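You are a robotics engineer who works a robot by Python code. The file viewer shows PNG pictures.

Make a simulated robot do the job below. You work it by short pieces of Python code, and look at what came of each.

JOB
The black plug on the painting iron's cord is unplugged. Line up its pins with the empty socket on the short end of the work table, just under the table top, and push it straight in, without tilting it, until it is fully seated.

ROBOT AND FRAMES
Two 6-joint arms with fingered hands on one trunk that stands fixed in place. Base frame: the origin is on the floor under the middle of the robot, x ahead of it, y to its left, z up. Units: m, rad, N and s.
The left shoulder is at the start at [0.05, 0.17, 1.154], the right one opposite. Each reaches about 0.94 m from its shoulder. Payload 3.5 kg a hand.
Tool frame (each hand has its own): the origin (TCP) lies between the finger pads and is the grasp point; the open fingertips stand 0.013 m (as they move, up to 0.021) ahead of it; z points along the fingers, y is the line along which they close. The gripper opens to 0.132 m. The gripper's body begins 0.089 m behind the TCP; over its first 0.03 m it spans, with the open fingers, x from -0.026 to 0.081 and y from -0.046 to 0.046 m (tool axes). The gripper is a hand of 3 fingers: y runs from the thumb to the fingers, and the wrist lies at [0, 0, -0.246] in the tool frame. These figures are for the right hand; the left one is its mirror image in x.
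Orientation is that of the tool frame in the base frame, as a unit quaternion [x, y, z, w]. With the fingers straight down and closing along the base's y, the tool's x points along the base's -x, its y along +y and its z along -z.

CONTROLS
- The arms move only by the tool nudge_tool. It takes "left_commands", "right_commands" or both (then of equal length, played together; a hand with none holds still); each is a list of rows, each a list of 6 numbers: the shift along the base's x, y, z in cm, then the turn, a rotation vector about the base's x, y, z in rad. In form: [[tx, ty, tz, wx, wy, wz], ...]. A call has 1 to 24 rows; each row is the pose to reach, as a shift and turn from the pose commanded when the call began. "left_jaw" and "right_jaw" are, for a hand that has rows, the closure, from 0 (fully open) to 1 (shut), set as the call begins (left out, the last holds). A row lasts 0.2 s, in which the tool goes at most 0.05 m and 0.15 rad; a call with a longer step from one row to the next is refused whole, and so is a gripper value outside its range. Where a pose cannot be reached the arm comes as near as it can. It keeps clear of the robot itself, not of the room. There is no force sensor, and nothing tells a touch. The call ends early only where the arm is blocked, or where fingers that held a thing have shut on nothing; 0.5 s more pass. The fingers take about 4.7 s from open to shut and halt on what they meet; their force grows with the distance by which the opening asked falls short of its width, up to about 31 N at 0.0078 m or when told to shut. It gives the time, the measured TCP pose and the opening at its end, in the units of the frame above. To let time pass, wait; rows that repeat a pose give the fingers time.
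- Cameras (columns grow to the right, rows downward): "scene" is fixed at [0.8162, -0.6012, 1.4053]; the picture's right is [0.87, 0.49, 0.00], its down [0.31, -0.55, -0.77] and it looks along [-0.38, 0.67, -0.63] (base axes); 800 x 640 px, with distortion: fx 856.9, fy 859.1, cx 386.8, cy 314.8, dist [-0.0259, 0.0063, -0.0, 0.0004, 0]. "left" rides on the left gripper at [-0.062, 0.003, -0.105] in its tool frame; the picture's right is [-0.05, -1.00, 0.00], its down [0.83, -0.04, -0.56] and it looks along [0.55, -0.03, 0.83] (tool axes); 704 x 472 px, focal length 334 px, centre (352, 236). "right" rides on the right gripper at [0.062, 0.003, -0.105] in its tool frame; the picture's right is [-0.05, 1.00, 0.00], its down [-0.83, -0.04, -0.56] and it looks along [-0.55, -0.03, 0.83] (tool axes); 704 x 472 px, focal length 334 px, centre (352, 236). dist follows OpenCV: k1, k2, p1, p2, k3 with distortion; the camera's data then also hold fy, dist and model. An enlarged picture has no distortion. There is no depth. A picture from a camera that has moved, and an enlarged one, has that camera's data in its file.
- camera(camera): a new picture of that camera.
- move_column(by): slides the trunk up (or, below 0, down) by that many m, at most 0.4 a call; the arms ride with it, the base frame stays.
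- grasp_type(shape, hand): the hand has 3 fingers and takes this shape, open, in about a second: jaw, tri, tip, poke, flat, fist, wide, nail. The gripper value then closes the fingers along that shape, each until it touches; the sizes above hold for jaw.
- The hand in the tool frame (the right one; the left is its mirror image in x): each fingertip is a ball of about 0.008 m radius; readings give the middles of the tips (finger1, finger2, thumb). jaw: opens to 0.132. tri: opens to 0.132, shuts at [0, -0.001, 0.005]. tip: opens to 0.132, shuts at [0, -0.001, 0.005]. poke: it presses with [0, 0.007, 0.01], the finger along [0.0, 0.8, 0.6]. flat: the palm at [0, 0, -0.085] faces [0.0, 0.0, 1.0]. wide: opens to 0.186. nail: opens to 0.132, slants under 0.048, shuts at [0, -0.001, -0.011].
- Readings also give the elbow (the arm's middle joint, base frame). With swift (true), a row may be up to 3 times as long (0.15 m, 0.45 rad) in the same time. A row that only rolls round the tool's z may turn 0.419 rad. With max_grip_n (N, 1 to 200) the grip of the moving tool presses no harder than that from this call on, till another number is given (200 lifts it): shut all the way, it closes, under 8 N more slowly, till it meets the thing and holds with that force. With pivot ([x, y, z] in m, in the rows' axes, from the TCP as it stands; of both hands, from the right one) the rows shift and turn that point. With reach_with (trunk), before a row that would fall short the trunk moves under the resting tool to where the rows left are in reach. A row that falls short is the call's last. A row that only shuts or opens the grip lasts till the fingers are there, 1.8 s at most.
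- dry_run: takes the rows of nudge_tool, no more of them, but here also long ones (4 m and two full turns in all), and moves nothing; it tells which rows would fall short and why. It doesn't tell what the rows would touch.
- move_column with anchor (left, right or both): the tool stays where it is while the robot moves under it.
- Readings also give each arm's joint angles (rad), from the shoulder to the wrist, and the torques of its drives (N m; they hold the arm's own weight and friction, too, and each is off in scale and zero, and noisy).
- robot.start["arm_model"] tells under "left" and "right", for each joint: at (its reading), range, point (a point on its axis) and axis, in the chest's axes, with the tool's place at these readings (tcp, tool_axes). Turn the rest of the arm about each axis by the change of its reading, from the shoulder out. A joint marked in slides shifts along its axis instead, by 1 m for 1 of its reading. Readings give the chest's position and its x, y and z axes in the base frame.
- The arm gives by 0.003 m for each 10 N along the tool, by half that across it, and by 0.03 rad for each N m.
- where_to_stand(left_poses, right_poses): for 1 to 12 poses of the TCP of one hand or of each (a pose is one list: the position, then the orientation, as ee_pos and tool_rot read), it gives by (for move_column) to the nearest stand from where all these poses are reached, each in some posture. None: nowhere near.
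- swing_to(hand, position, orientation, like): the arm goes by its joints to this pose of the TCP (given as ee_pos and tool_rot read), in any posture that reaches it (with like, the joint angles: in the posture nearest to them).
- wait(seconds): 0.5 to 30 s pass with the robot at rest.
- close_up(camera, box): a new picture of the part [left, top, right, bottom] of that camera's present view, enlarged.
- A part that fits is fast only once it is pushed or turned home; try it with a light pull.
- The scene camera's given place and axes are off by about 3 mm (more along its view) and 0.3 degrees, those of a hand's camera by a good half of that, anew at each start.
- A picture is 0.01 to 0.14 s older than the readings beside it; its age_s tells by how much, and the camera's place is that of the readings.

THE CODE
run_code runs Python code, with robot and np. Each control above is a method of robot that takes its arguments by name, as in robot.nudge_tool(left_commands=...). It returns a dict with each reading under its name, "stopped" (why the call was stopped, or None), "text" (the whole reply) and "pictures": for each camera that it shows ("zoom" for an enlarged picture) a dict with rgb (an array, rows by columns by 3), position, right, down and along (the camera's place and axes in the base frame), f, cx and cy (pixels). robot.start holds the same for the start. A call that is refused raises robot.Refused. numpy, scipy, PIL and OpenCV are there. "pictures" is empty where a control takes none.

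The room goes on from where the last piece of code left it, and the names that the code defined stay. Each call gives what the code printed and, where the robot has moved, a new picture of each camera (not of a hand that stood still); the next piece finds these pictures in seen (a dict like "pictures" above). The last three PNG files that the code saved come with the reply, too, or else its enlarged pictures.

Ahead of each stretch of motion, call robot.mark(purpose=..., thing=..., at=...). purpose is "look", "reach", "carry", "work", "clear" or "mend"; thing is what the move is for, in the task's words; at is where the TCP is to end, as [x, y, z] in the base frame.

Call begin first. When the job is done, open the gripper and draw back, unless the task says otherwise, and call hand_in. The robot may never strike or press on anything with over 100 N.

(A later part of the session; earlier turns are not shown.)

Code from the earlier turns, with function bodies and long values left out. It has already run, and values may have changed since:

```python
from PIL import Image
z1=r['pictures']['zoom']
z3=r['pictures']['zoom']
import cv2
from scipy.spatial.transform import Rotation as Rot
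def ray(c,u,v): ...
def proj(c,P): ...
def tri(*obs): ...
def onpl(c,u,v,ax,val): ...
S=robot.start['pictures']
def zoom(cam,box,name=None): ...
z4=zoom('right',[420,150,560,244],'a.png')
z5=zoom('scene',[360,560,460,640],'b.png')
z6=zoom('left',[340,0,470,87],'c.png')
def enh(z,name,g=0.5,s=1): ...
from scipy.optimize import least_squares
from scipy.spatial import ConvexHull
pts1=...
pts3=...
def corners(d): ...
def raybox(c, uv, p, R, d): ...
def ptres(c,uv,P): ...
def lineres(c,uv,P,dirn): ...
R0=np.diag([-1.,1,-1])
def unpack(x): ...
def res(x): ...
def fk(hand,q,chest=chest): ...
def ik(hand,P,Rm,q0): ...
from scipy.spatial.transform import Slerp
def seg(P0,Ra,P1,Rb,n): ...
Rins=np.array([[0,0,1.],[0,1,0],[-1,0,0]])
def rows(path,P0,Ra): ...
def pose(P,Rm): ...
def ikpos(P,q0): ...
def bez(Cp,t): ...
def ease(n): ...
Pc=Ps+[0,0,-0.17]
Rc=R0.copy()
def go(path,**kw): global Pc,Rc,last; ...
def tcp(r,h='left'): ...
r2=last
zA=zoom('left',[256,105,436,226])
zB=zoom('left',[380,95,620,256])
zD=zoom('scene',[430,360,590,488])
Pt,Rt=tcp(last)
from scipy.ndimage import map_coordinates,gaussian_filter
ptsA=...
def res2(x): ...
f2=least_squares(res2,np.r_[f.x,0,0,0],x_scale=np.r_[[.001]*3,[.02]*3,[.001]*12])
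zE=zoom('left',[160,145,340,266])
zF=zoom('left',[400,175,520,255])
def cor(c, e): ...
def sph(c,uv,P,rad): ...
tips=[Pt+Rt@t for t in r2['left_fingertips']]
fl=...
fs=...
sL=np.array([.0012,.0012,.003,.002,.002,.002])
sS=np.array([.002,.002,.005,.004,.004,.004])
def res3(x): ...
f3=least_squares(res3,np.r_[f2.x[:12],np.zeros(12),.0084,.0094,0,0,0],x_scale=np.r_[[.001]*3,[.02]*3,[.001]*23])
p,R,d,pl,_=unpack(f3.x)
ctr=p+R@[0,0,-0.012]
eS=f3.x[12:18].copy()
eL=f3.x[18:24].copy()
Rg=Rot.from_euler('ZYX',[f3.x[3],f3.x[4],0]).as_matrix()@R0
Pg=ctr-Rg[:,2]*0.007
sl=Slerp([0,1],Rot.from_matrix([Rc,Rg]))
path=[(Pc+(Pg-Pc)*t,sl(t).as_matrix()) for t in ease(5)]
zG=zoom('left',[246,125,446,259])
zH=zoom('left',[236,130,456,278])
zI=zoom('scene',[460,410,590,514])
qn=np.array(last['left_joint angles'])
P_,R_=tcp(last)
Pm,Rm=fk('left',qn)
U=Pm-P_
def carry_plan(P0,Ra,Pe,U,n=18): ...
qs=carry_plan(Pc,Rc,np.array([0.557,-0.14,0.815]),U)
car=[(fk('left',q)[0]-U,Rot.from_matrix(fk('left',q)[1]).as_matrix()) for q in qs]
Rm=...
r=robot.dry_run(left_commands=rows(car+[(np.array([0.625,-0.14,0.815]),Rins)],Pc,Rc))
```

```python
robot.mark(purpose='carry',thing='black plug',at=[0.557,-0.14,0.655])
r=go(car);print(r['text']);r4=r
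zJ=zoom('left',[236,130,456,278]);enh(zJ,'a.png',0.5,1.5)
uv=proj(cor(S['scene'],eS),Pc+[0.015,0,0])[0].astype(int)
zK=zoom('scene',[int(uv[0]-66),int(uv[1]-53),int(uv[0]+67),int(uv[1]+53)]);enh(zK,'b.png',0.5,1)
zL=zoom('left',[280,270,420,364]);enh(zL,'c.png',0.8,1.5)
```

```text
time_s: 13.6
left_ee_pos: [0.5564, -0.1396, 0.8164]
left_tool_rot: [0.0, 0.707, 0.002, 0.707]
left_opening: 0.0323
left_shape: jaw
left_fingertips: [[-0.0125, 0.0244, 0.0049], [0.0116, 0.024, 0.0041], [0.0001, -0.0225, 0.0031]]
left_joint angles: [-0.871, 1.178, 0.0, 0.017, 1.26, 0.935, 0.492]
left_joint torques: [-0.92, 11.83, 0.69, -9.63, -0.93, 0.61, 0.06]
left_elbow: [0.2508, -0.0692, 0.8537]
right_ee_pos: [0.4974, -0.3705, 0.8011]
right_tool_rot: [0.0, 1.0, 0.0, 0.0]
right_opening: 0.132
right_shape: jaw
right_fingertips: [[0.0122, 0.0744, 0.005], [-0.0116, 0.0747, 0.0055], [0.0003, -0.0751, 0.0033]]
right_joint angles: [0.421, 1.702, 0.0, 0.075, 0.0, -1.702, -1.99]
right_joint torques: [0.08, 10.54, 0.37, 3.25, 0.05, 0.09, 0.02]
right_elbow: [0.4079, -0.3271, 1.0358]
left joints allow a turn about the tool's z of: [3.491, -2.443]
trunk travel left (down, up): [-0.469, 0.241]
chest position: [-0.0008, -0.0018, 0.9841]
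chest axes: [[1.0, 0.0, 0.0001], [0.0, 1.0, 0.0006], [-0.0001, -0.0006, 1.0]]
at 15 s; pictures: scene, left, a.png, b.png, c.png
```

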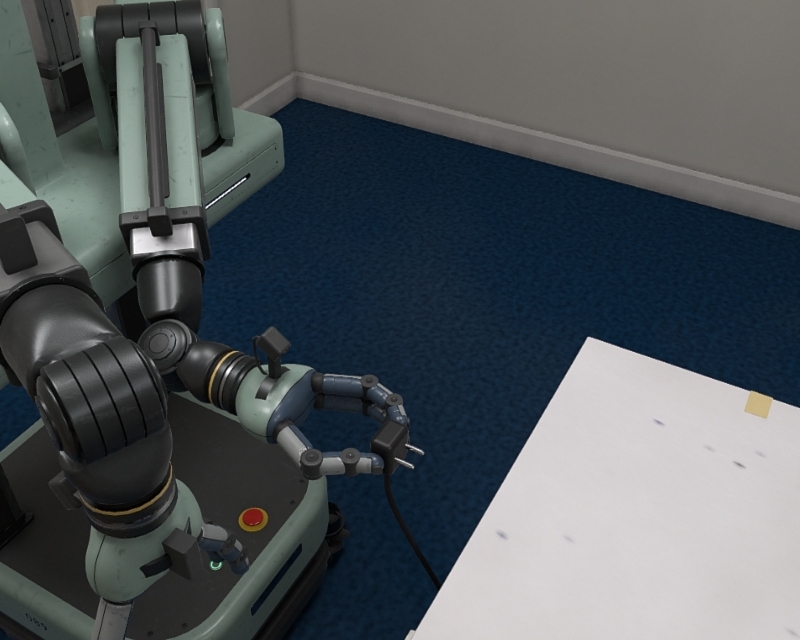

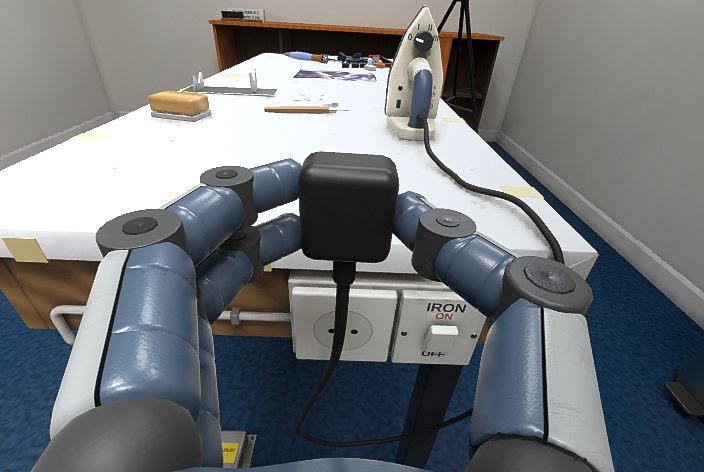

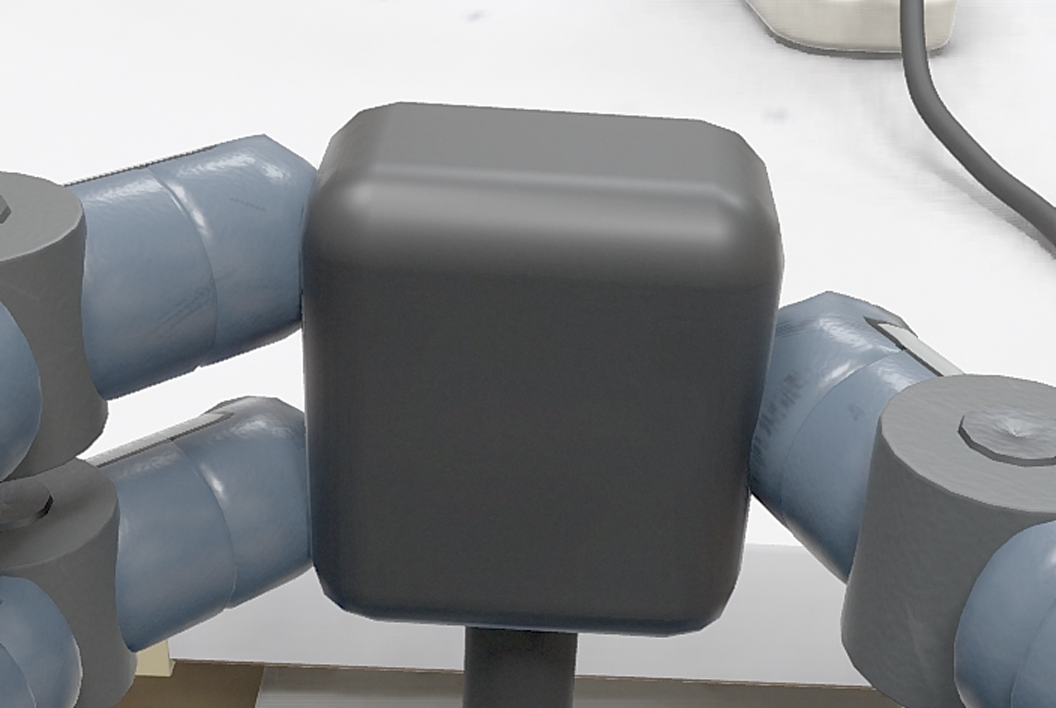

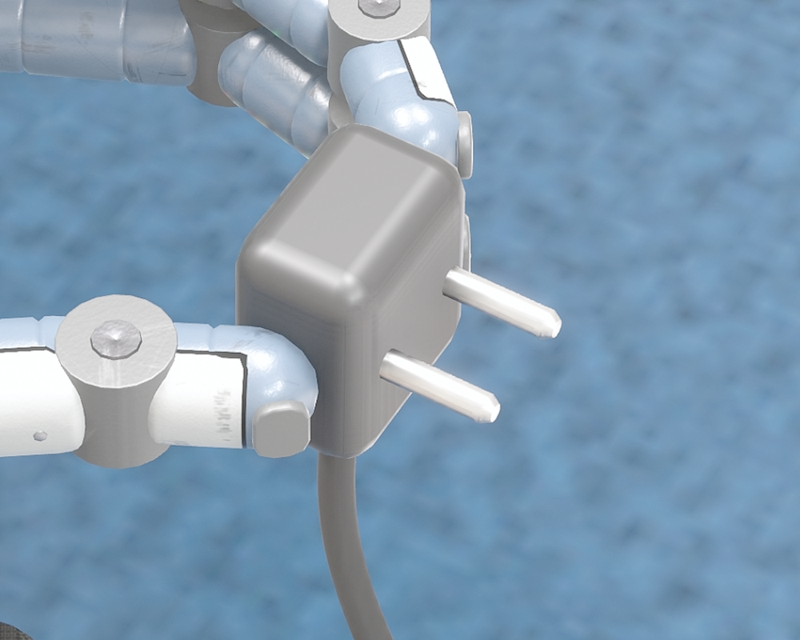

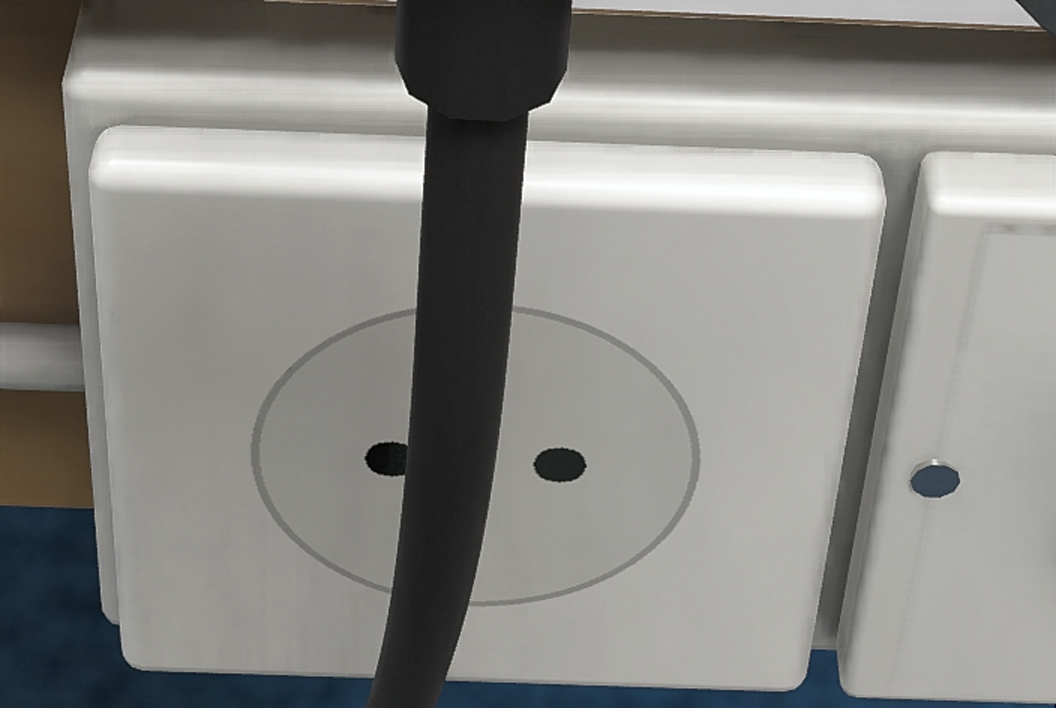

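```python
def Z(pts,s=1.5): return (np.array(pts,float)+0.5)/s-0.5
cL=cor(zL,eL)
print('hole -y',tri((cL,*Z((559.5,464.5))),(cor(zF,eL),*Z((560,180))),(z4,495,158)))
print('screw',tri((cL,*Z((935,481))),(cor(zF,eL),*Z((928,22))),(z4,339,164)))
for x in (0.637,0.638,0.639,0.640):
    a=onpl(cL,*Z((559.5,464.5)),0,x);b=onpl(cL,*Z((390.5,459)),0,x);print(a,b,np.linalg.norm(a-b),np.linalg.norm(onpl(cL,*Z((533,464)),0,x)-onpl(cL,*Z((586,466)),0,x)),np.linalg.norm(onpl(cL,*Z((250,454)),0,x)-onpl(cL,*Z((700,469)),0,x)),np.linalg.norm(onpl(cL,*Z((107,449)),0,x)-onpl(cL,*Z((841,474)),0,x)))
ptsJ=Z([(401,102),(361,110),(332,136),(317,172),(302,215),(303,300),(307,430),(312,555),(320,586),(345,609),(378,620),(450,624),(600,632),(665,636),(700,632),(724,613),(738,583),(746,510),(774,320),(783,260),(776,210),(765,163),(740,133),(704,120),(600,114),(500,108)])
ptsK=np.array([(236,268),(243,243),(270,207),(300,168),(329,134),(352,124),(375,127),(410,145),(445,161),(459,178),(465,200),(461,305),(455,331),(435,360),(395,415),(372,446),(352,458),(237,310)],float)
P4,R4=tcp(r4)
def res4(x):
    pt=x[:3];Rp=Rot.from_rotvec(x[3:6]).as_matrix();o=x[6:9]
    p=P4+R4@pt;R=R4@Rp
    cK=cor(zK,eS)
    r=[raybox(cor(zJ,eL),ptsJ,p,R,d)*2,raybox(cK,ptsK,p+o,R,d)]
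    for s,b,t in((-1,(389,365),(492,410)),(1,(452,281),(553,325))):
        r+=[ptres(cK,b,p+o+R@[0,s*0.0095,0]),lineres(cK,t,p+o+R@[0,s*0.0095,0],R[:,2])]
    r+=[0.2*o/0.0007]
    return np.concatenate(r)
f4=least_squares(res4,np.r_[0,0,0.019,np.zeros(6)],x_scale=np.r_[[.001]*3,[.02]*3,[.001]*3])
print(f4.x,np.degrees(f4.x[3:6]),f4.fun.std(),f4.fun[-9:])
print(np.sqrt(np.diag(np.linalg.inv(f4.jac.T@f4.jac)))*0.2)
print(R4.T@(zJ['position']-P4),R4.T@zJ['right'],R4.T@zJ['down'],R4.T@zJ['along'])
```

```text
hole -y (array([ 0.6385, -0.1496,  0.6551]), [np.float64(0.00031383228117298854), np.float64(0.0002140854296147031), np.float64(0.00013040868151467452)])
screw (array([ 0.638 , -0.1917,  0.6552]), [np.float64(0.00013165727935118946), np.float64(8.740084058366274e-05), np.float64(7.77379680841246e-05)])
[ 0.637  -0.1492  0.6567] [ 0.637  -0.1303  0.6566] 0.01884617157383314 0.005922619021338523 0.050179977251096644 0.08185190211629026
[ 0.638  -0.1492  0.6555] [ 0.638  -0.1303  0.6554] 0.018945809762363607 0.005953931430245043 0.05044527474211285 0.08228464651865805
[ 0.639  -0.1493  0.6543] [ 0.639  -0.1303  0.6542] 0.01904544795089405 0.005985243839151536 0.05071057223312904 0.08271739092102585
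[ 0.64   -0.1494  0.6532] [ 0.64   -0.1302  0.6531] 0.019145086139424516 0.006016556248058055 0.05097586972414525 0.08315013532339365
[ 0.0012  0.0016  0.0183  0.0178  0.008   0.001  -0.0009 -0.0004 -0.0002] [1.0198 0.457  0.0569] 0.17781785922483642 [-0.3104 -0.2668  0.0987 -0.4798 -0.0525  0.243  -0.2552 -0.1282 -0.0603]
[0.0001 0.0001 0.0001 0.0037 0.0047 0.0025 0.0002 0.0004 0.0005]
[-0.0609  0.0033 -0.1048] [-0.0543 -0.9986  0.0007] [ 0.8308 -0.0456 -0.5548] [ 0.554  -0.0296  0.832 ]
at 15 s; pictures: none, as the robot has not moved
```

```python
def orth(B):
    u,_,vt=np.linalg.svd(B);return u@vt
Bn=orth(np.array([[-0.0526,-0.9986,0.0],[0.8308,-0.0437,-0.5547],[0.554,-0.0293,0.832]]).T);tn=np.array([-0.062,0.0033,-0.1048])
def toolof(c):
    B=orth(np.c_[c['right'],c['down'],c['along']]);Rm=B@Bn.T;return c['position']-Rm@tn,Rm
def sil(c,p,R,d,n=90):
    # model silhouette points and outward normals in the picture
    C=corners(d)@R.T+p;pts=[]
    for q in C:
        v=q-c['position'];L=np.linalg.norm(v);v/=L;e1=np.cross(v,[0.3,.2,.9]);e1/=np.linalg.norm(e1);e2=np.cross(v,e1)
        a=np.linspace(0,2*np.pi,72,endpoint=False);pts.append(proj(c,q+d[4]*(np.outer(np.cos(a),e1)+np.outer(np.sin(a),e2))))
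    pts=np.vstack(pts);H=pts[ConvexHull(pts).vertices];H=np.vstack([H,H[:1]])
    s=np.r_[0,np.cumsum(np.linalg.norm(np.diff(H,axis=0),axis=1))];t=np.linspace(0,s[-1],n,endpoint=False)
    g=lambda t:np.c_[np.interp(t%s[-1],s,H[:,0]),np.interp(t%s[-1],s,H[:,1])]
    P=g(t);T=g(t+2)-g(t-2);T/=np.linalg.norm(T,axis=1)[:,None];N=np.c_[T[:,1],-T[:,0]]
    if ((P-P.mean(0))*N).sum()<0:N=-N
    return P,N
def edges(c,P,N,w=7,th=4):
    im=gaussian_filter((255*(c['rgb']/255.)**0.7),(0.8,0.8,0));out=[];t=np.arange(-w,w+.01,.25)
    for p_,n_ in zip(P,N):
        pr=0
        for k in(-1.5,0,1.5):
            q=p_+t[:,None]*n_+k*np.array([-n_[1],n_[0]])
            pr=pr+np.stack([map_coordinates(im[...,j],[q[:,1],q[:,0]],order=1) for j in range(3)],1)/3
        g=gaussian_filter(np.linalg.norm(np.gradient(pr,axis=0),axis=1)*4,2);i=g.argmax()
        if g[i]>th and 3<i<len(t)-4: out.append(p_+t[i]*n_)
    return np.array(out)
def fitplug(cams,x0,show=None,d=d):
    # plug pose in the tool frame; cams: (camera, tool pos, tool rot, free shift sigma)
    x=np.r_[x0,np.zeros(3*len(cams))]
    for it in range(3):
        E=[]
        for i,(c,Pt_,Rt_,sg) in enumerate(cams):
            P,N=sil(c,Pt_+Rt_@x[:3]+x[6+3*i:9+3*i],Rt_@Rot.from_rotvec(x[3:6]).as_matrix(),d);E.append(edges(c,P,N,w=[14,6,5][it]))
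        def rs(x):
            r=[]
            for i,(c,Pt_,Rt_,sg) in enumerate(cams):
                r+=[raybox(c,E[i],Pt_+Rt_@x[:3]+x[6+3*i:9+3*i],Rt_@Rot.from_rotvec(x[3:6]).as_matrix(),d),0.1*x[6+3*i:9+3*i]/sg]
            return np.concatenate(r)
        s=least_squares(rs,x,x_scale=np.r_[[.001]*3,[.02]*3,[.001]*3*len(cams)],loss='cauchy',f_scale=0.15);x=s.x
    if show:
        for (c,*_),e,n in zip(cams,E,show):
            im=(255*(c['rgb']/255.)**0.6).astype(np.uint8).copy()
            for u,v in e: cv2.circle(im,(int(round(u)),int(round(v))),2,(255,0,0),-1)
            Image.fromarray(im).save(n)
    print(x[:3]*1000,np.degrees(x[3:6]),x[6:]*1000,np.median(np.abs(s.fun)))
    return x
PG,RG=toolof(zG)
xg=np.r_[RG.T@(p-PG),Rot.from_matrix(RG.T@Rg).as_rotvec()];print('rest expected',xg[:3]*1000,np.degrees(xg[3:]))
fitplug([(cor(zG,eL),PG,RG,1e-5)],xg)
xh=fitplug([(cor(zH,eL),*toolof(zH),1e-5)],np.r_[0,0.0015,0.018,0,0,0])
xj=fitplug([(cor(zJ,eL),*toolof(zJ),1e-5)],xh[:6])
xa=fitplug([(cor(zJ,eL),*toolof(zJ),1e-5),(cor(zK,eS),*toolof(zJ),7e-4),(cor(zI,eS),*toolof(zH),7e-4)],xj[:6],show=['a.png','b.png','c.png'])
print(toolof(zJ))
```

```text
rest expected [-0.862   0.3216 19.2976] [ 0.1621 -0.2482 -0.0353]
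[ 0.0229  1.642  19.5468] [-0.0285 -1.4556  0.019 ] [-0. -0.  0.] 0.05687879009440966
[-0.0103  1.6082 18.4429] [ 1.7746 -0.7043 -0.1565] [-0. -0. -0.] 0.09651526221131146
[ 0.0155  1.5695 18.2279] [ 1.6335  0.0168 -0.1069] [ 0. -0.  0.] 0.07662590214860643
[-0.023   1.6757 18.2258] [ 1.1985 -0.2067 -0.0665] [ 0.0001 -0.0001  0.0002 -2.0473  1.6038 -2.7764 -1.3749  0.9105 -1.3965] 0.07656637684601009
(array([ 0.5564, -0.1397,  0.8153]), array([[-0.0001, -0.0036,  1.    ],
       [ 0.0011,  1.    ,  0.0036],
       [-1.    ,  0.0011, -0.0001]]))
at 15 s; pictures: a.png, b.png, c.png
```

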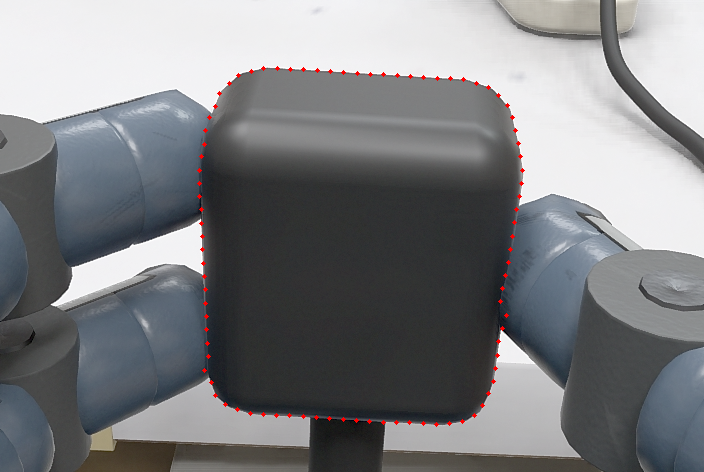

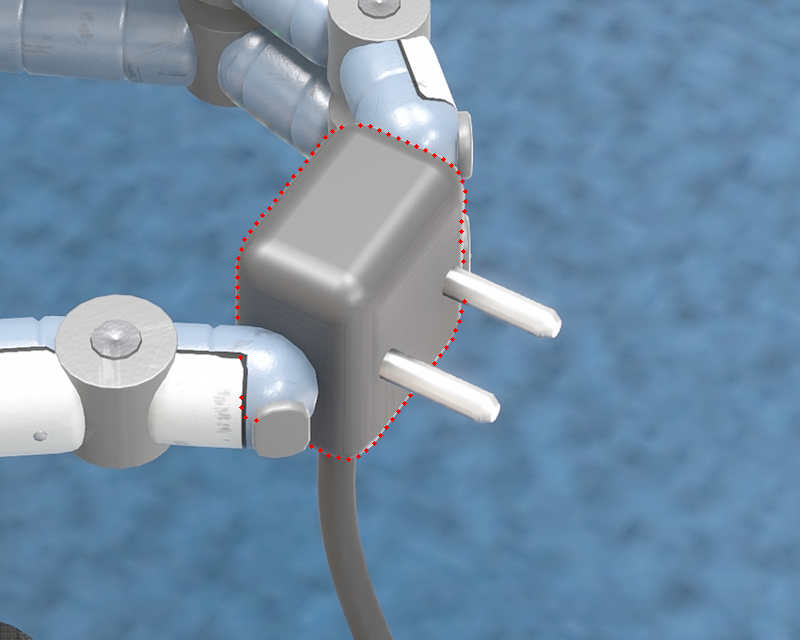

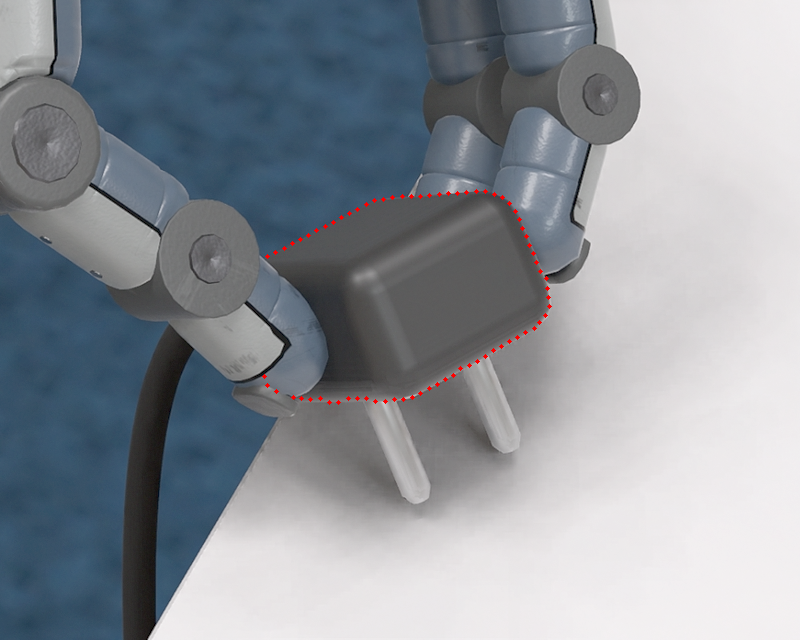

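```python
zL2=zoom('left',[285,260,485,394]);S4=robot.camera(camera='left')['pictures']['left']
robot.mark(purpose='carry',thing='black plug',at=[0.557,-0.14,0.655])
r=robot.move_column(by=-0.16);print(r['text']);r5=r
Pc=Pc+[0,0,-0.16]
zM=zoom('left',[255,60,595,288]);enh(zM,'a.png',0.8,1.5)
zN=zoom('left',[280,90,420,184]);enh(zN,'b.png',0.8,1.5)
print(toolof(zM),toolof(zN))
```

```text
time_s: 17.8
left_ee_pos: [0.5557, -0.1387, 0.6565]
left_tool_rot: [-0.001, 0.707, 0.003, 0.707]
left_opening: 0.0323
left_shape: jaw
left_fingertips: [[-0.0125, 0.0244, 0.0049], [0.0116, 0.024, 0.0041], [0.0001, -0.0225, 0.0031]]
left_joint angles: [-0.871, 1.176, 0.0, 0.017, 1.26, 0.937, 0.496]
left_joint torques: [-0.5, 10.83, 0.8, -8.91, -1.05, 0.6, 0.12]
left_elbow: [0.2516, -0.0671, 0.6962]
right_ee_pos: [0.498, -0.3708, 0.6421]
right_tool_rot: [0.0, 1.0, 0.0, 0.0]
right_opening: 0.132
right_shape: jaw
right_fingertips: [[0.0122, 0.0744, 0.005], [-0.0116, 0.0747, 0.0055], [0.0003, -0.0751, 0.0033]]
right_joint angles: [0.421, 1.7, 0.0, 0.073, 0.0, -1.7, -1.99]
right_joint torques: [0.07, 10.56, 0.07, 2.66, 0.06, 0.15, 0.07]
right_elbow: [0.4053, -0.3295, 0.876]
trunk travel left (down, up): [-0.309, 0.401]
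chest position: [-0.0002, -0.001, 0.8246]
chest axes: [[1.0, 0.0, 0.0001], [0.0, 1.0, 0.0006], [-0.0001, -0.0006, 1.0]]
(array([ 0.5569, -0.1401,  0.6564]), array([[ 0.0001, -0.0024,  1.    ],
       [ 0.0033,  1.    ,  0.0024],
       [-1.    ,  0.0033,  0.0001]])) (array([ 0.5569, -0.1401,  0.6564]), array([[ 0.0001, -0.0024,  1.    ],
       [ 0.0033,  1.    ,  0.0024],
       [-1.    ,  0.0033,  0.0001]]))
at 18 s; pictures: scene, right, left, a.png, b.png
```

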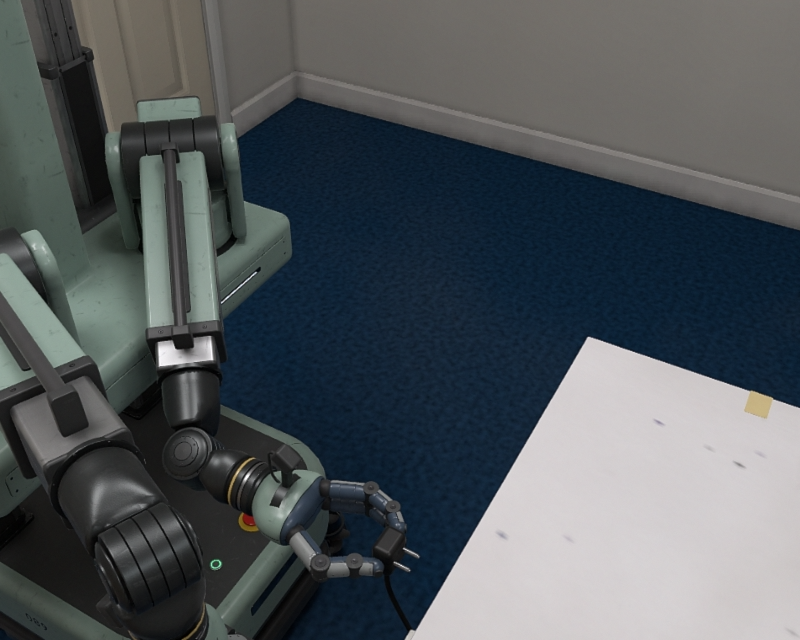

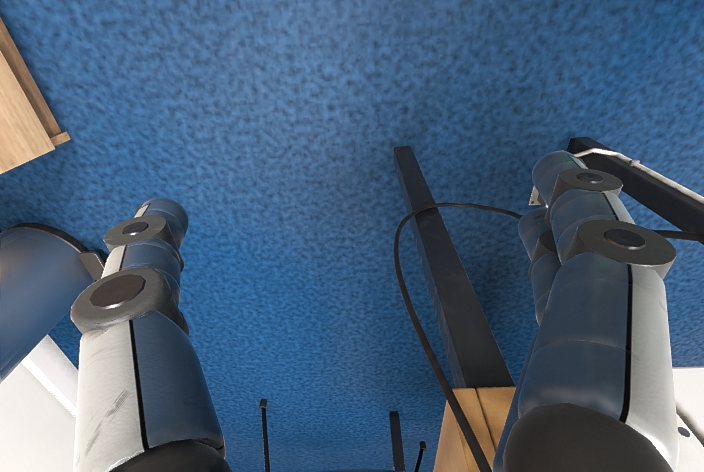

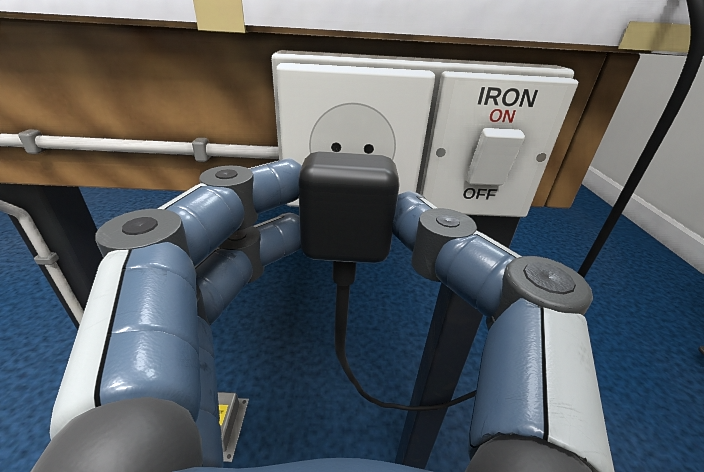

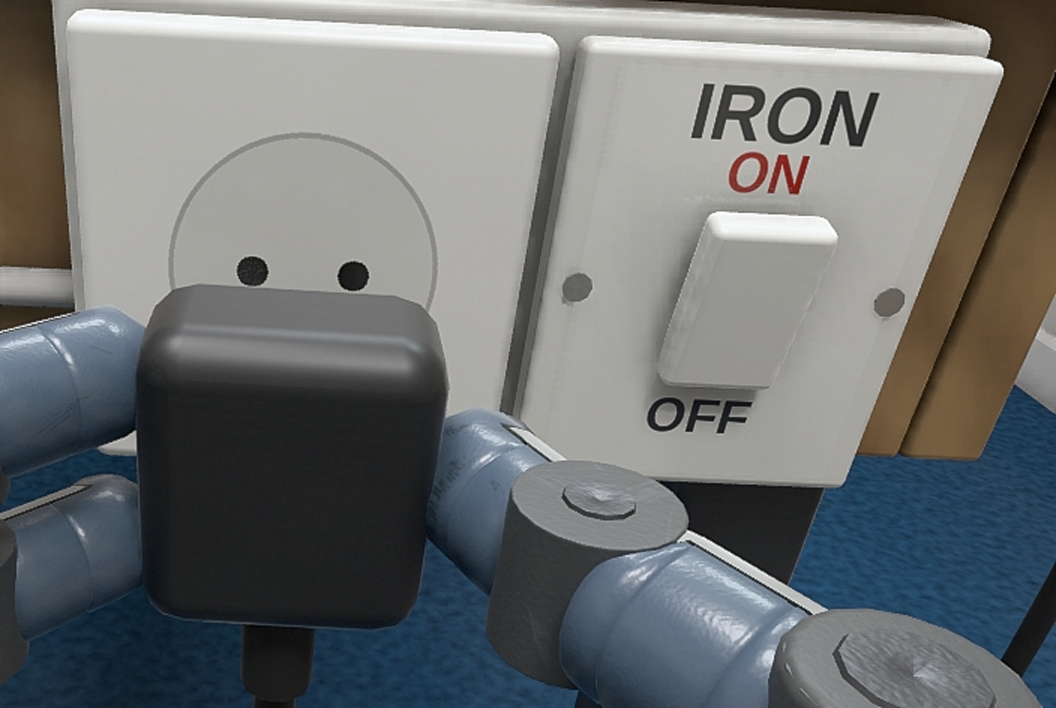

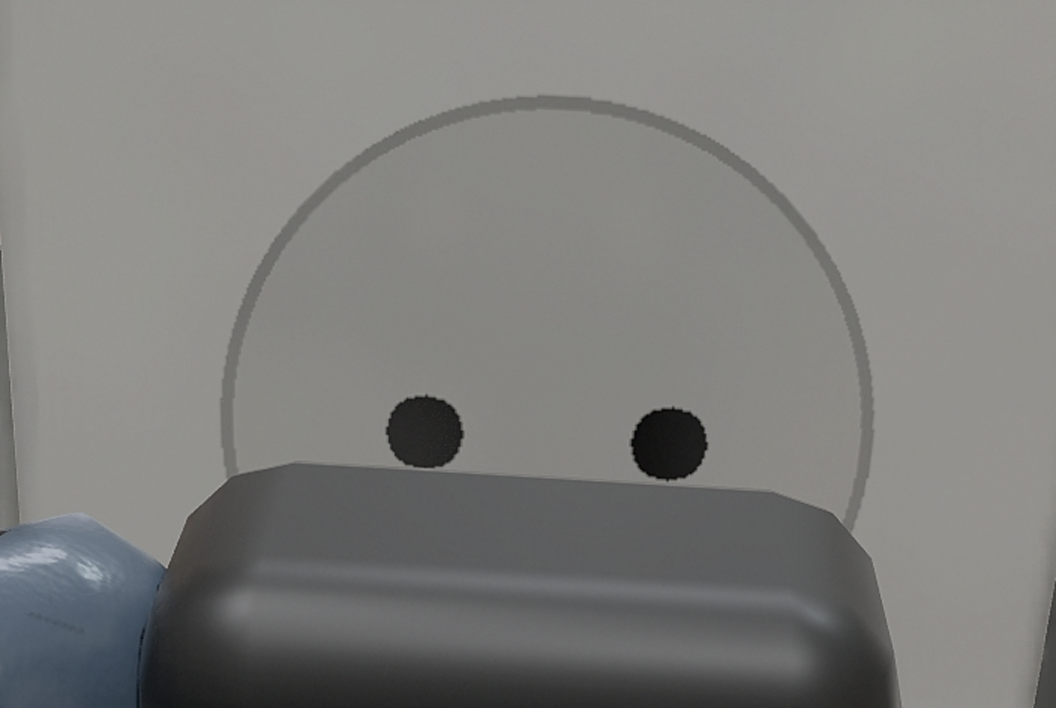

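```python
def blob(c,uv,rad):
    g=c['rgb'].mean(2);Y,X=np.mgrid[:g.shape[0],:g.shape[1]]
    m=((X-uv[0])**2+(Y-uv[1])**2<rad**2)&(g<70)
    n,l=cv2.connectedComponents(m.astype(np.uint8));m=l==l[int(uv[1]),int(uv[0])]
    return np.array([X[m].mean(),Y[m].mean()])
h1=blob(zN,Z((425,431)),26);h2=blob(zN,Z((669,443)),26);print(h1*1.5,h2*1.5)
cN=cor(zN,eL);cM=cor(zM,eL)
print(tri((cN,*h2),(cL,*Z((559.5,464.5)))),tri((cN,*h1),(cL,*Z((390.5,459)))))
for x in (0.637,0.638,0.639,0.640):
    a=onpl(cN,*h1,0,x);b=onpl(cN,*h2,0,x);print(a,b,np.linalg.norm(a-b),np.linalg.norm(onpl(cN,*Z((220.5,421)),0,x)-onpl(cN,*Z((872,453)),0,x)))
zO=zoom('left',[236,130,456,278])
xo=fitplug([(cor(zO,eL),*toolof(zO),1e-5)],xj[:6])
dn=np.array([0.036,0.024,0.02,0.04,0.0062])
xo2=fitplug([(cor(zO,eL),*toolof(zO),1e-5)],xj[:6],d=dn)
zP=zoom('scene',[335,500,468,606]);enh(zP,'a.png',0.6)
def ortho(c,xs,res=0.0002,y0=-0.09,y1=-0.27,z0=0.705,z1=0.605):
    ys=np.arange(y0,y1,-res);zs=np.arange(z0,z1,-res);Yy,Zz=np.meshgrid(ys,zs)
    uv=proj(c,np.c_[np.full(Yy.size,xs),Yy.ravel(),Zz.ravel()]).astype(np.float32)
    return cv2.remap(c['rgb'],uv[:,0].reshape(Yy.shape),uv[:,1].reshape(Yy.shape),cv2.INTER_CUBIC)
xs=0.6385
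Image.fromarray(np.vstack([ortho(cM,xs),ortho(cor(zL2,eL),xs)])).save('b.png')
```

```text
[424.0995 431.4885] [668.3946 443.3105]
(array([ 0.6385, -0.1494,  0.6549]), [np.float64(0.00017470330398404829), np.float64(0.00017470330398400234)]) (array([ 0.6384, -0.1305,  0.6549]), [np.float64(0.00022659180745216234), np.float64(0.0002265918074521672)])
[ 0.637  -0.1308  0.6554] [ 0.637  -0.1495  0.6554] 0.01874311881912458 0.049980094440424574
[ 0.638  -0.1307  0.6551] [ 0.638  -0.1496  0.6551] 0.018842422142690607 0.05024489506074688
[ 0.639  -0.1307  0.6547] [ 0.639  -0.1497  0.6547] 0.018941725466256637 0.05050969568106915
[ 0.64   -0.1307  0.6544] [ 0.64   -0.1497  0.6544] 0.019041028789822667 0.05077449630139144
[-0.1176  1.6185 18.5902] [ 1.541  -1.6504  0.0211] [-0. -0.  0.] 0.06918806609752481
[ 0.2254  1.5841 19.0688] [ 1.5291 -0.2028  0.1232] [ 0. -0. -0.] 0.09083586780506048
at 18 s; pictures: a.png, b.png
```

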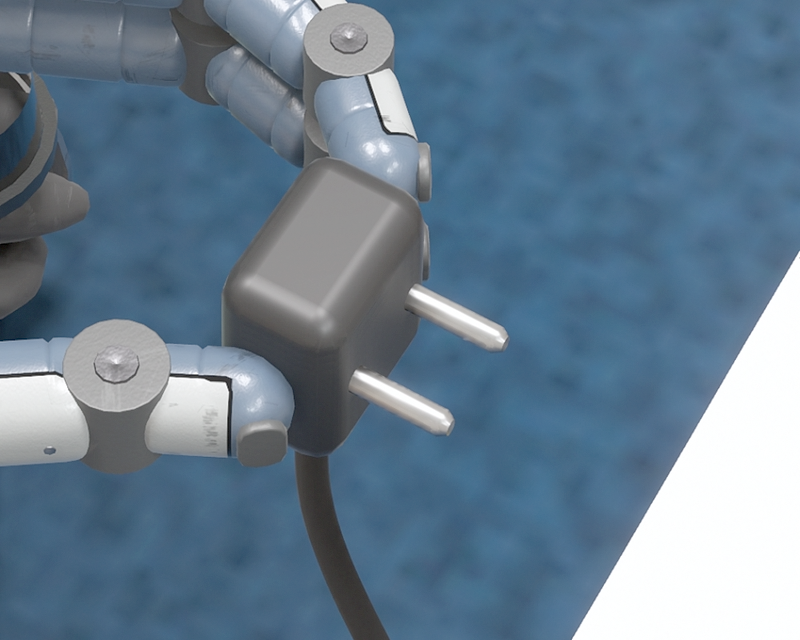

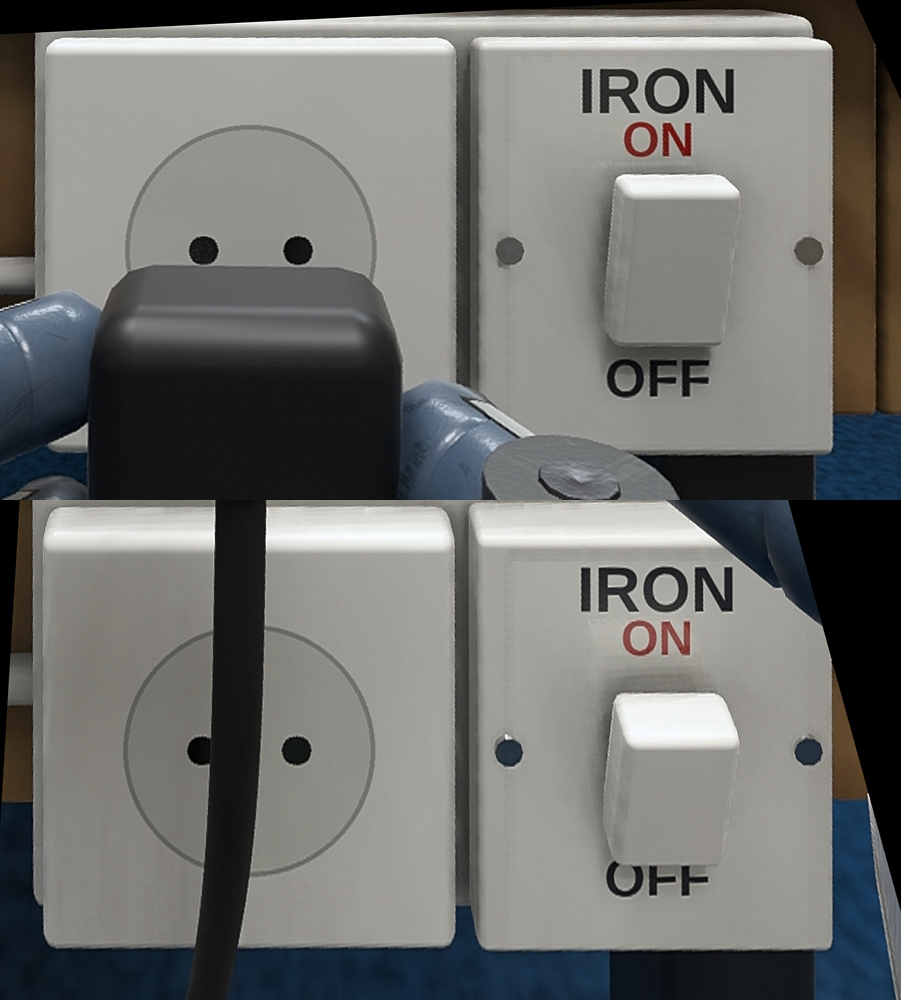

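```python
def pinedges(c,p,R,s0=0.002,s1=0.0165,w=5):
    out=[]
    for s in(-1,1):
        b=p+R@[0,s*0.0095,0];v=b-c['position'];n=np.cross(v,R[:,2]);n/=np.linalg.norm(n)
        for sd in(-1,1):
            t=np.linspace(s0,s1,14);Pw=b+np.outer(t,R[:,2])+sd*0.0024*n
            P=proj(c,Pw);N=proj(c,Pw+sd*n*0.001)-P;N/=np.linalg.norm(N,axis=1)[:,None]
            out.append((s,sd,edges(c,P,N,w=w,th=3)))
    return out
def pinres(c,E,p,R,rad):
    r=[]
    for s,sd,e in E:
        b=p+R@[0,s*0.0095,0]
        for uv in e: r.append(lineres(c,uv,b,R[:,2])[0]+sd*rad*1000)
    return np.array(r)
def fitall(cams,x0,d):
    n=len(cams);x=np.r_[x0,np.zeros(3*n),0.0024]
    def pose_(x,i):
        c,Pt_,Rt_,sg,s0=cams[i];return Pt_+Rt_@x[:3]+x[6+3*i:9+3*i],Rt_@Rot.from_rotvec(x[3:6]).as_matrix()
    for it in range(3):
        E=[];PE=[]
        for i,cm in enumerate(cams):
            P,N=sil(cm[0],*pose_(x,i),d,n=70);E.append(edges(cm[0],P,N,w=[14,6,5][it]))
            PE.append(pinedges(cm[0],*pose_(x,i),s0=cm[4]) if cm[4] and it>0 else None)
        def rs(x):
            r=[[(x[-1]-0.0024)*100]]
            for i,cm in enumerate(cams):
                r+=[raybox(cm[0],E[i],*pose_(x,i),d),0.1*x[6+3*i:9+3*i]/cm[3]]
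                if PE[i]: r+=[2*pinres(cm[0],PE[i],*pose_(x,i),x[-1])]
            return np.concatenate(r)
        s=least_squares(rs,x,x_scale=np.r_[[.001]*3,[.02]*3,[.001]*(3*n+1)],loss='cauchy',f_scale=0.15,max_nfev=15);x=s.x
    print(x[:3]*1000,np.degrees(x[3:6]),x[6:]*1000,np.median(np.abs(s.fun)))
    return x
xb=fitall([(cor(zO,eL),*toolof(zO),1e-5,0),(cor(zP,eS),*toolof(zO),4e-4,0.002),(cor(zK,eS),*toolof(zJ),4e-4,0.002),(cor(zI,eS),*toolof(zH),4e-4,0.005)],xa[:6],d)
xc=fitall([(cor(zO,eL),*toolof(zO),1e-5,0),(cor(zP,eS),*toolof(zO),4e-4,0.002)],xa[:6],dn)
for x in(xb,xc): print('tip',1000*(x[:3]+Rot.from_rotvec(x[3:6]).apply([0,0,0.019])))
```

```text
[ 0.2955  1.6729 18.878 ] [1.1711 0.0428 0.505 ] [ 0.0003 -0.0004  0.0005 -2.5257  1.2124 -1.4878 -1.8637  0.1662 -0.5545
 -1.3716  0.4775 -0.0292  2.2639] 0.1029586177551538
[ 0.463   1.7354 19.1702] [1.0188 0.948  0.3888] [ 0.0001 -0.0002 -0.     -2.3137  0.3562  0.0096  2.3029] 0.06708288051355815
tip [ 0.3114  1.2846 37.874 ]
tip [ 0.7785  1.3987 38.1646]
at 18 s; pictures: none, as the robot has not moved
```

```python
Rp=Rot.from_rotvec(np.radians([1.25,0.3,0.1])).as_matrix()
tipT=np.array([0.0004,0.0013,0.038]);faceT=tipT-Rp[:,2]*0.019
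H=(onpl(cN,*h1,0,xs)+onpl(cN,*h2,0,xs))/2;print(H)
ref=ortho(cM,xs).astype(np.float32).mean(2)
def o2w(col,row): return np.array([xs,-0.09-col*0.0002,0.705-row*0.0002])
def ringpts(g,c0,angs,R0_=124.5):
    out=[];t=np.arange(-10,10.01,.25);gs=gaussian_filter(g,1.2)
    for a in angs:
        n=np.array([np.sin(a),-np.cos(a)]);q=c0+(R0_+t)[:,None]*n
        pr=map_coordinates(gs,[q[:,1],q[:,0]],order=3);i=pr.argmin()
        if 8<i<len(t)-9 and pr.min()>0.55*pr.max(): out.append(q[i])
    return np.array(out)
rp=ringpts(ref,np.array([250.5,250.5]),np.radians(np.arange(-85,86,5)))
rc=least_squares(lambda x:np.linalg.norm(rp-x[:2],axis=1)-x[2],[250,250,124]).x;print(rc,o2w(*rc[:2]))
patches=[(575,60,640,118),(680,60,742,118),(615,118,700,162),(492,233,528,269),(790,233,826,269),(600,354,715,402)]
def track(z,amax=45,verbose=True):
    c0=cor(z,eL);e=np.zeros(6)
    for it in range(3):
        c=cor(c0,e);g=ortho(c,xs).astype(np.float32).mean(2);obs=[]
        for (a,b,a2,b2) in patches:
            m=cv2.matchTemplate(g[b-18:b2+18,a-18:a2+18],ref[b:b2,a:a2],cv2.TM_CCOEFF_NORMED);j,i=np.unravel_index(m.argmax(),m.shape)
            if m.max()<0.85 or not(0<i<36 and 0<j<36): continue
            sp=lambda l,c_,r:0.5*(l-r)/(l-2*c_+r)
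            dx=i-18+sp(*m[j,i-1:i+2]);dy=j-18+sp(*m[j-1:j+2,i]);cx,cy=(a+a2)/2,(b+b2)/2
            obs.append((o2w(cx,cy),proj(c,o2w(cx+dx,cy+dy))[0]))
        rq=ringpts(g,rc[:2],np.radians(np.arange(-amax,amax+1,5)));ruv=[proj(c,o2w(*q))[0] for q in rq]
        def rs(e):
            cc=cor(c0,e);r=[(onpl(cc,*uv,0,xs)-P)[1:]/0.00008 for P,uv in obs]
            r+=[[(np.linalg.norm(onpl(cc,*uv,0,xs)-o2w(*rc[:2]))-rc[2]*0.0002)/0.0001 for uv in ruv]]
            r+=[e[:3]/0.001,e[3:]/0.002];return np.concatenate(r)
        s=least_squares(rs,e,x_scale=0.001,loss='soft_l1');e=s.x
    P,Rm=toolof(cor(cor(c0,e),-eL))
    if verbose: print('n',len(obs),len(ruv),'e',e*1000,'rms',s.fun.std(),'\n tip-hole mm',(P+Rm@tipT-H)*1000,'tilt deg',np.degrees(Rot.from_matrix(Rm@Rp@Rins.T).as_rotvec()))
    return P,Rm
Pn,Rn=track(zM)
Rdes=Rins@Rp.T
def target(gap): return H-Rdes@tipT-[gap,0,0]
P1=Pc+target(0.004)-Pn;R1=Rdes@Rn.T@Rc
sl=Slerp([0,1],Rot.from_matrix([Rc,R1]))
path=[(Pc+(P1-Pc)*[t,min(1,1.5*t),min(1,1.5*t)],sl(min(1,1.5*t)).as_matrix()) for t in ease(6)]
dr=robot.dry_run(left_commands=rows(path+[(P1+[0.035,0,0],R1)],Pc,Rc));print(dr['text'])
if dr['text'].startswith('every'):
    robot.mark(purpose='carry',thing='black plug',at=[float(v) for v in P1])
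    r=go(path);print(r['text'].split('right_ee')[0]);r6=r
    zQ=zoom('left',[235,50,635,318]);enh(zQ,'a.png',0.8,1.5)
    Pn,Rn=track(zQ)
```

```text
[ 0.6385 -0.1402  0.6549]
[250.3986 250.1899 123.2545] [ 0.6385 -0.1401  0.655 ]
n 6 19 e [-0.0084  0.0036 -0.0133  0.0101 -0.0009  0.0272] rms 0.11625080537208136 
 tip-hole mm [-43.602    1.4312   1.1088] tilt deg [ 0.2913  0.2947 -1.1135]
every row is in reach
left fingertips at the last pose, as now bent (base frame): [[0.635, -0.117, 0.666], [0.635, -0.117, 0.642], [0.634, -0.164, 0.654]]
time_s: 19.5
left_ee_pos: [0.5945, -0.1417, 0.6549]
left_tool_rot: [-0.007, 0.707, 0.006, 0.708]
left_opening: 0.0326
left_shape: jaw
left_fingertips: [[-0.0121, 0.0232, 0.0055], [0.0121, 0.0229, 0.0054], [0.0001, -0.0225, 0.0031]]
left_joint angles: [-0.812, 1.197, 0.0, 0.047, 1.248, 0.894, 0.492]
left_joint torques: [-0.37, 11.95, 0.84, -8.56, -1.04, 0.43, 0.13]
left_elbow: [0.2832, -0.0786, 0.6921]

n 6 19 e [ 1.0424  0.6029  0.2392  0.5295  0.9594 -1.5122] rms 0.3943536264372147 
 tip-hole mm [-4.8113  0.2014 -0.3759] tilt deg [-0.0196  0.2163 -0.1137]
at 19 s; pictures: scene, left, a.png
```

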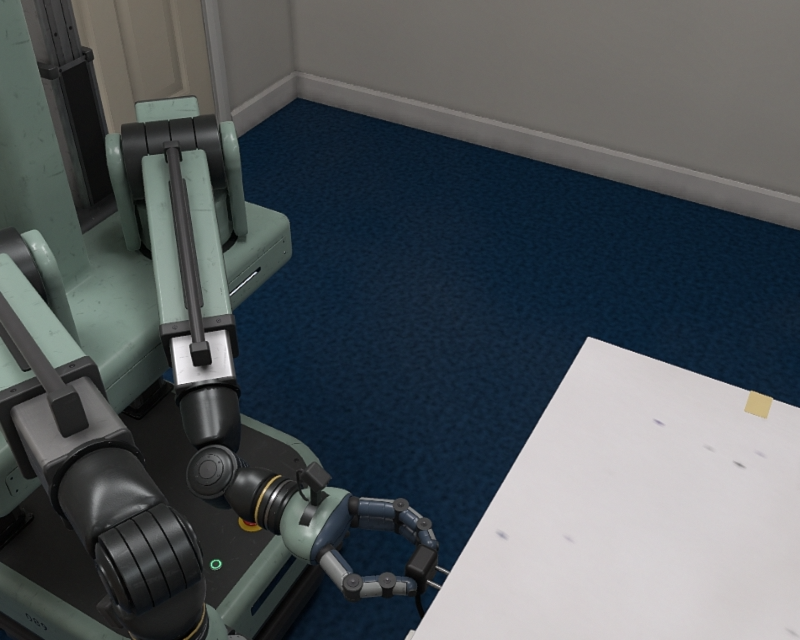

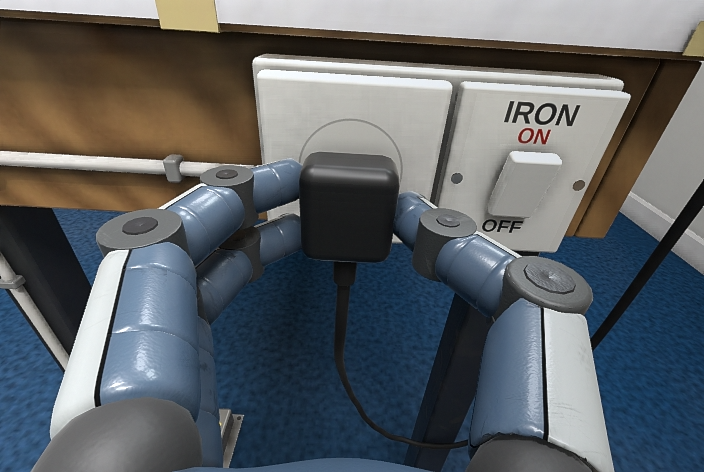

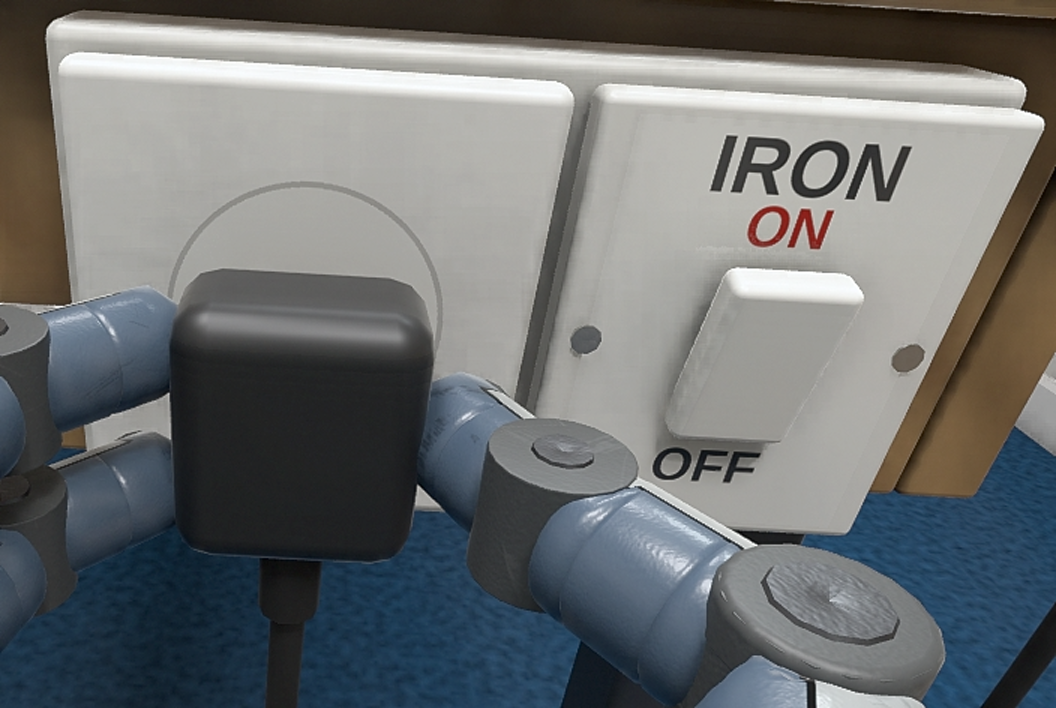

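```python
def plugstate(name=None):
    z=zoom('left',[236,130,456,278])
    if name: enh(z,name,0.6,1.5)
    return fitplug([(cor(z,eL),*toolof(z),1e-5)],xo2[:6],d=dn)
xq=plugstate()
if np.linalg.norm(xq[:3]-xo2[:3])<0.0007:
    Pa=Pc+target(0.002)-Pn
    Pseat=Pa+[0.021,0,0]
    robot.mark(purpose='work',thing='black plug into the socket',at=[float(v) for v in Pseat])
    r=go([(Pa+[k,0,0],Rc) for k in (0,0.002,0.004,0.006,0.008)]);print(r['text'].split('right_ee')[0],r['stopped'],Pc)
    zQ=zoom('left',[225,40,675,342]);enh(zQ,'a.png',0.8,1.5)
    Pn,Rn=track(zQ,amax=40);xq=plugstate()
```

```text
[ 0.43    1.3941 19.0492] [ 1.6277  0.6999 -0.1466] [-0. -0.  0.] 0.06734253571809745
time_s: 20.8
left_ee_pos: [0.6063, -0.1417, 0.655]
left_tool_rot: [-0.007, 0.707, 0.006, 0.708]
left_opening: 0.0326
left_shape: jaw
left_fingertips: [[-0.0123, 0.0241, 0.0049], [0.0122, 0.0231, 0.0049], [0.0001, -0.0225, 0.0031]]
left_joint angles: [-0.794, 1.203, 0.0, 0.054, 1.243, 0.876, 0.49]
left_joint torques: [-1.07, 12.83, 0.94, -7.43, -0.95, 0.35, 0.04]
left_elbow: [0.2956, -0.0783, 0.6919]
 None [ 0.6074 -0.1424  0.6539]
n 5 17 e [ 0.6161  0.2216  0.3469  0.4721  0.9491 -0.722 ] rms 0.38280461930776005 
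 tip-hole mm [ 5.9715 -0.177  -0.4338] tilt deg [-0.0178  0.1335 -0.0835]
[ 0.3809  1.4909 18.9967] [ 1.3714  0.5204 -0.1928] [-0. -0.  0.] 0.04950114069494482
at 21 s; pictures: scene, left, a.png
```

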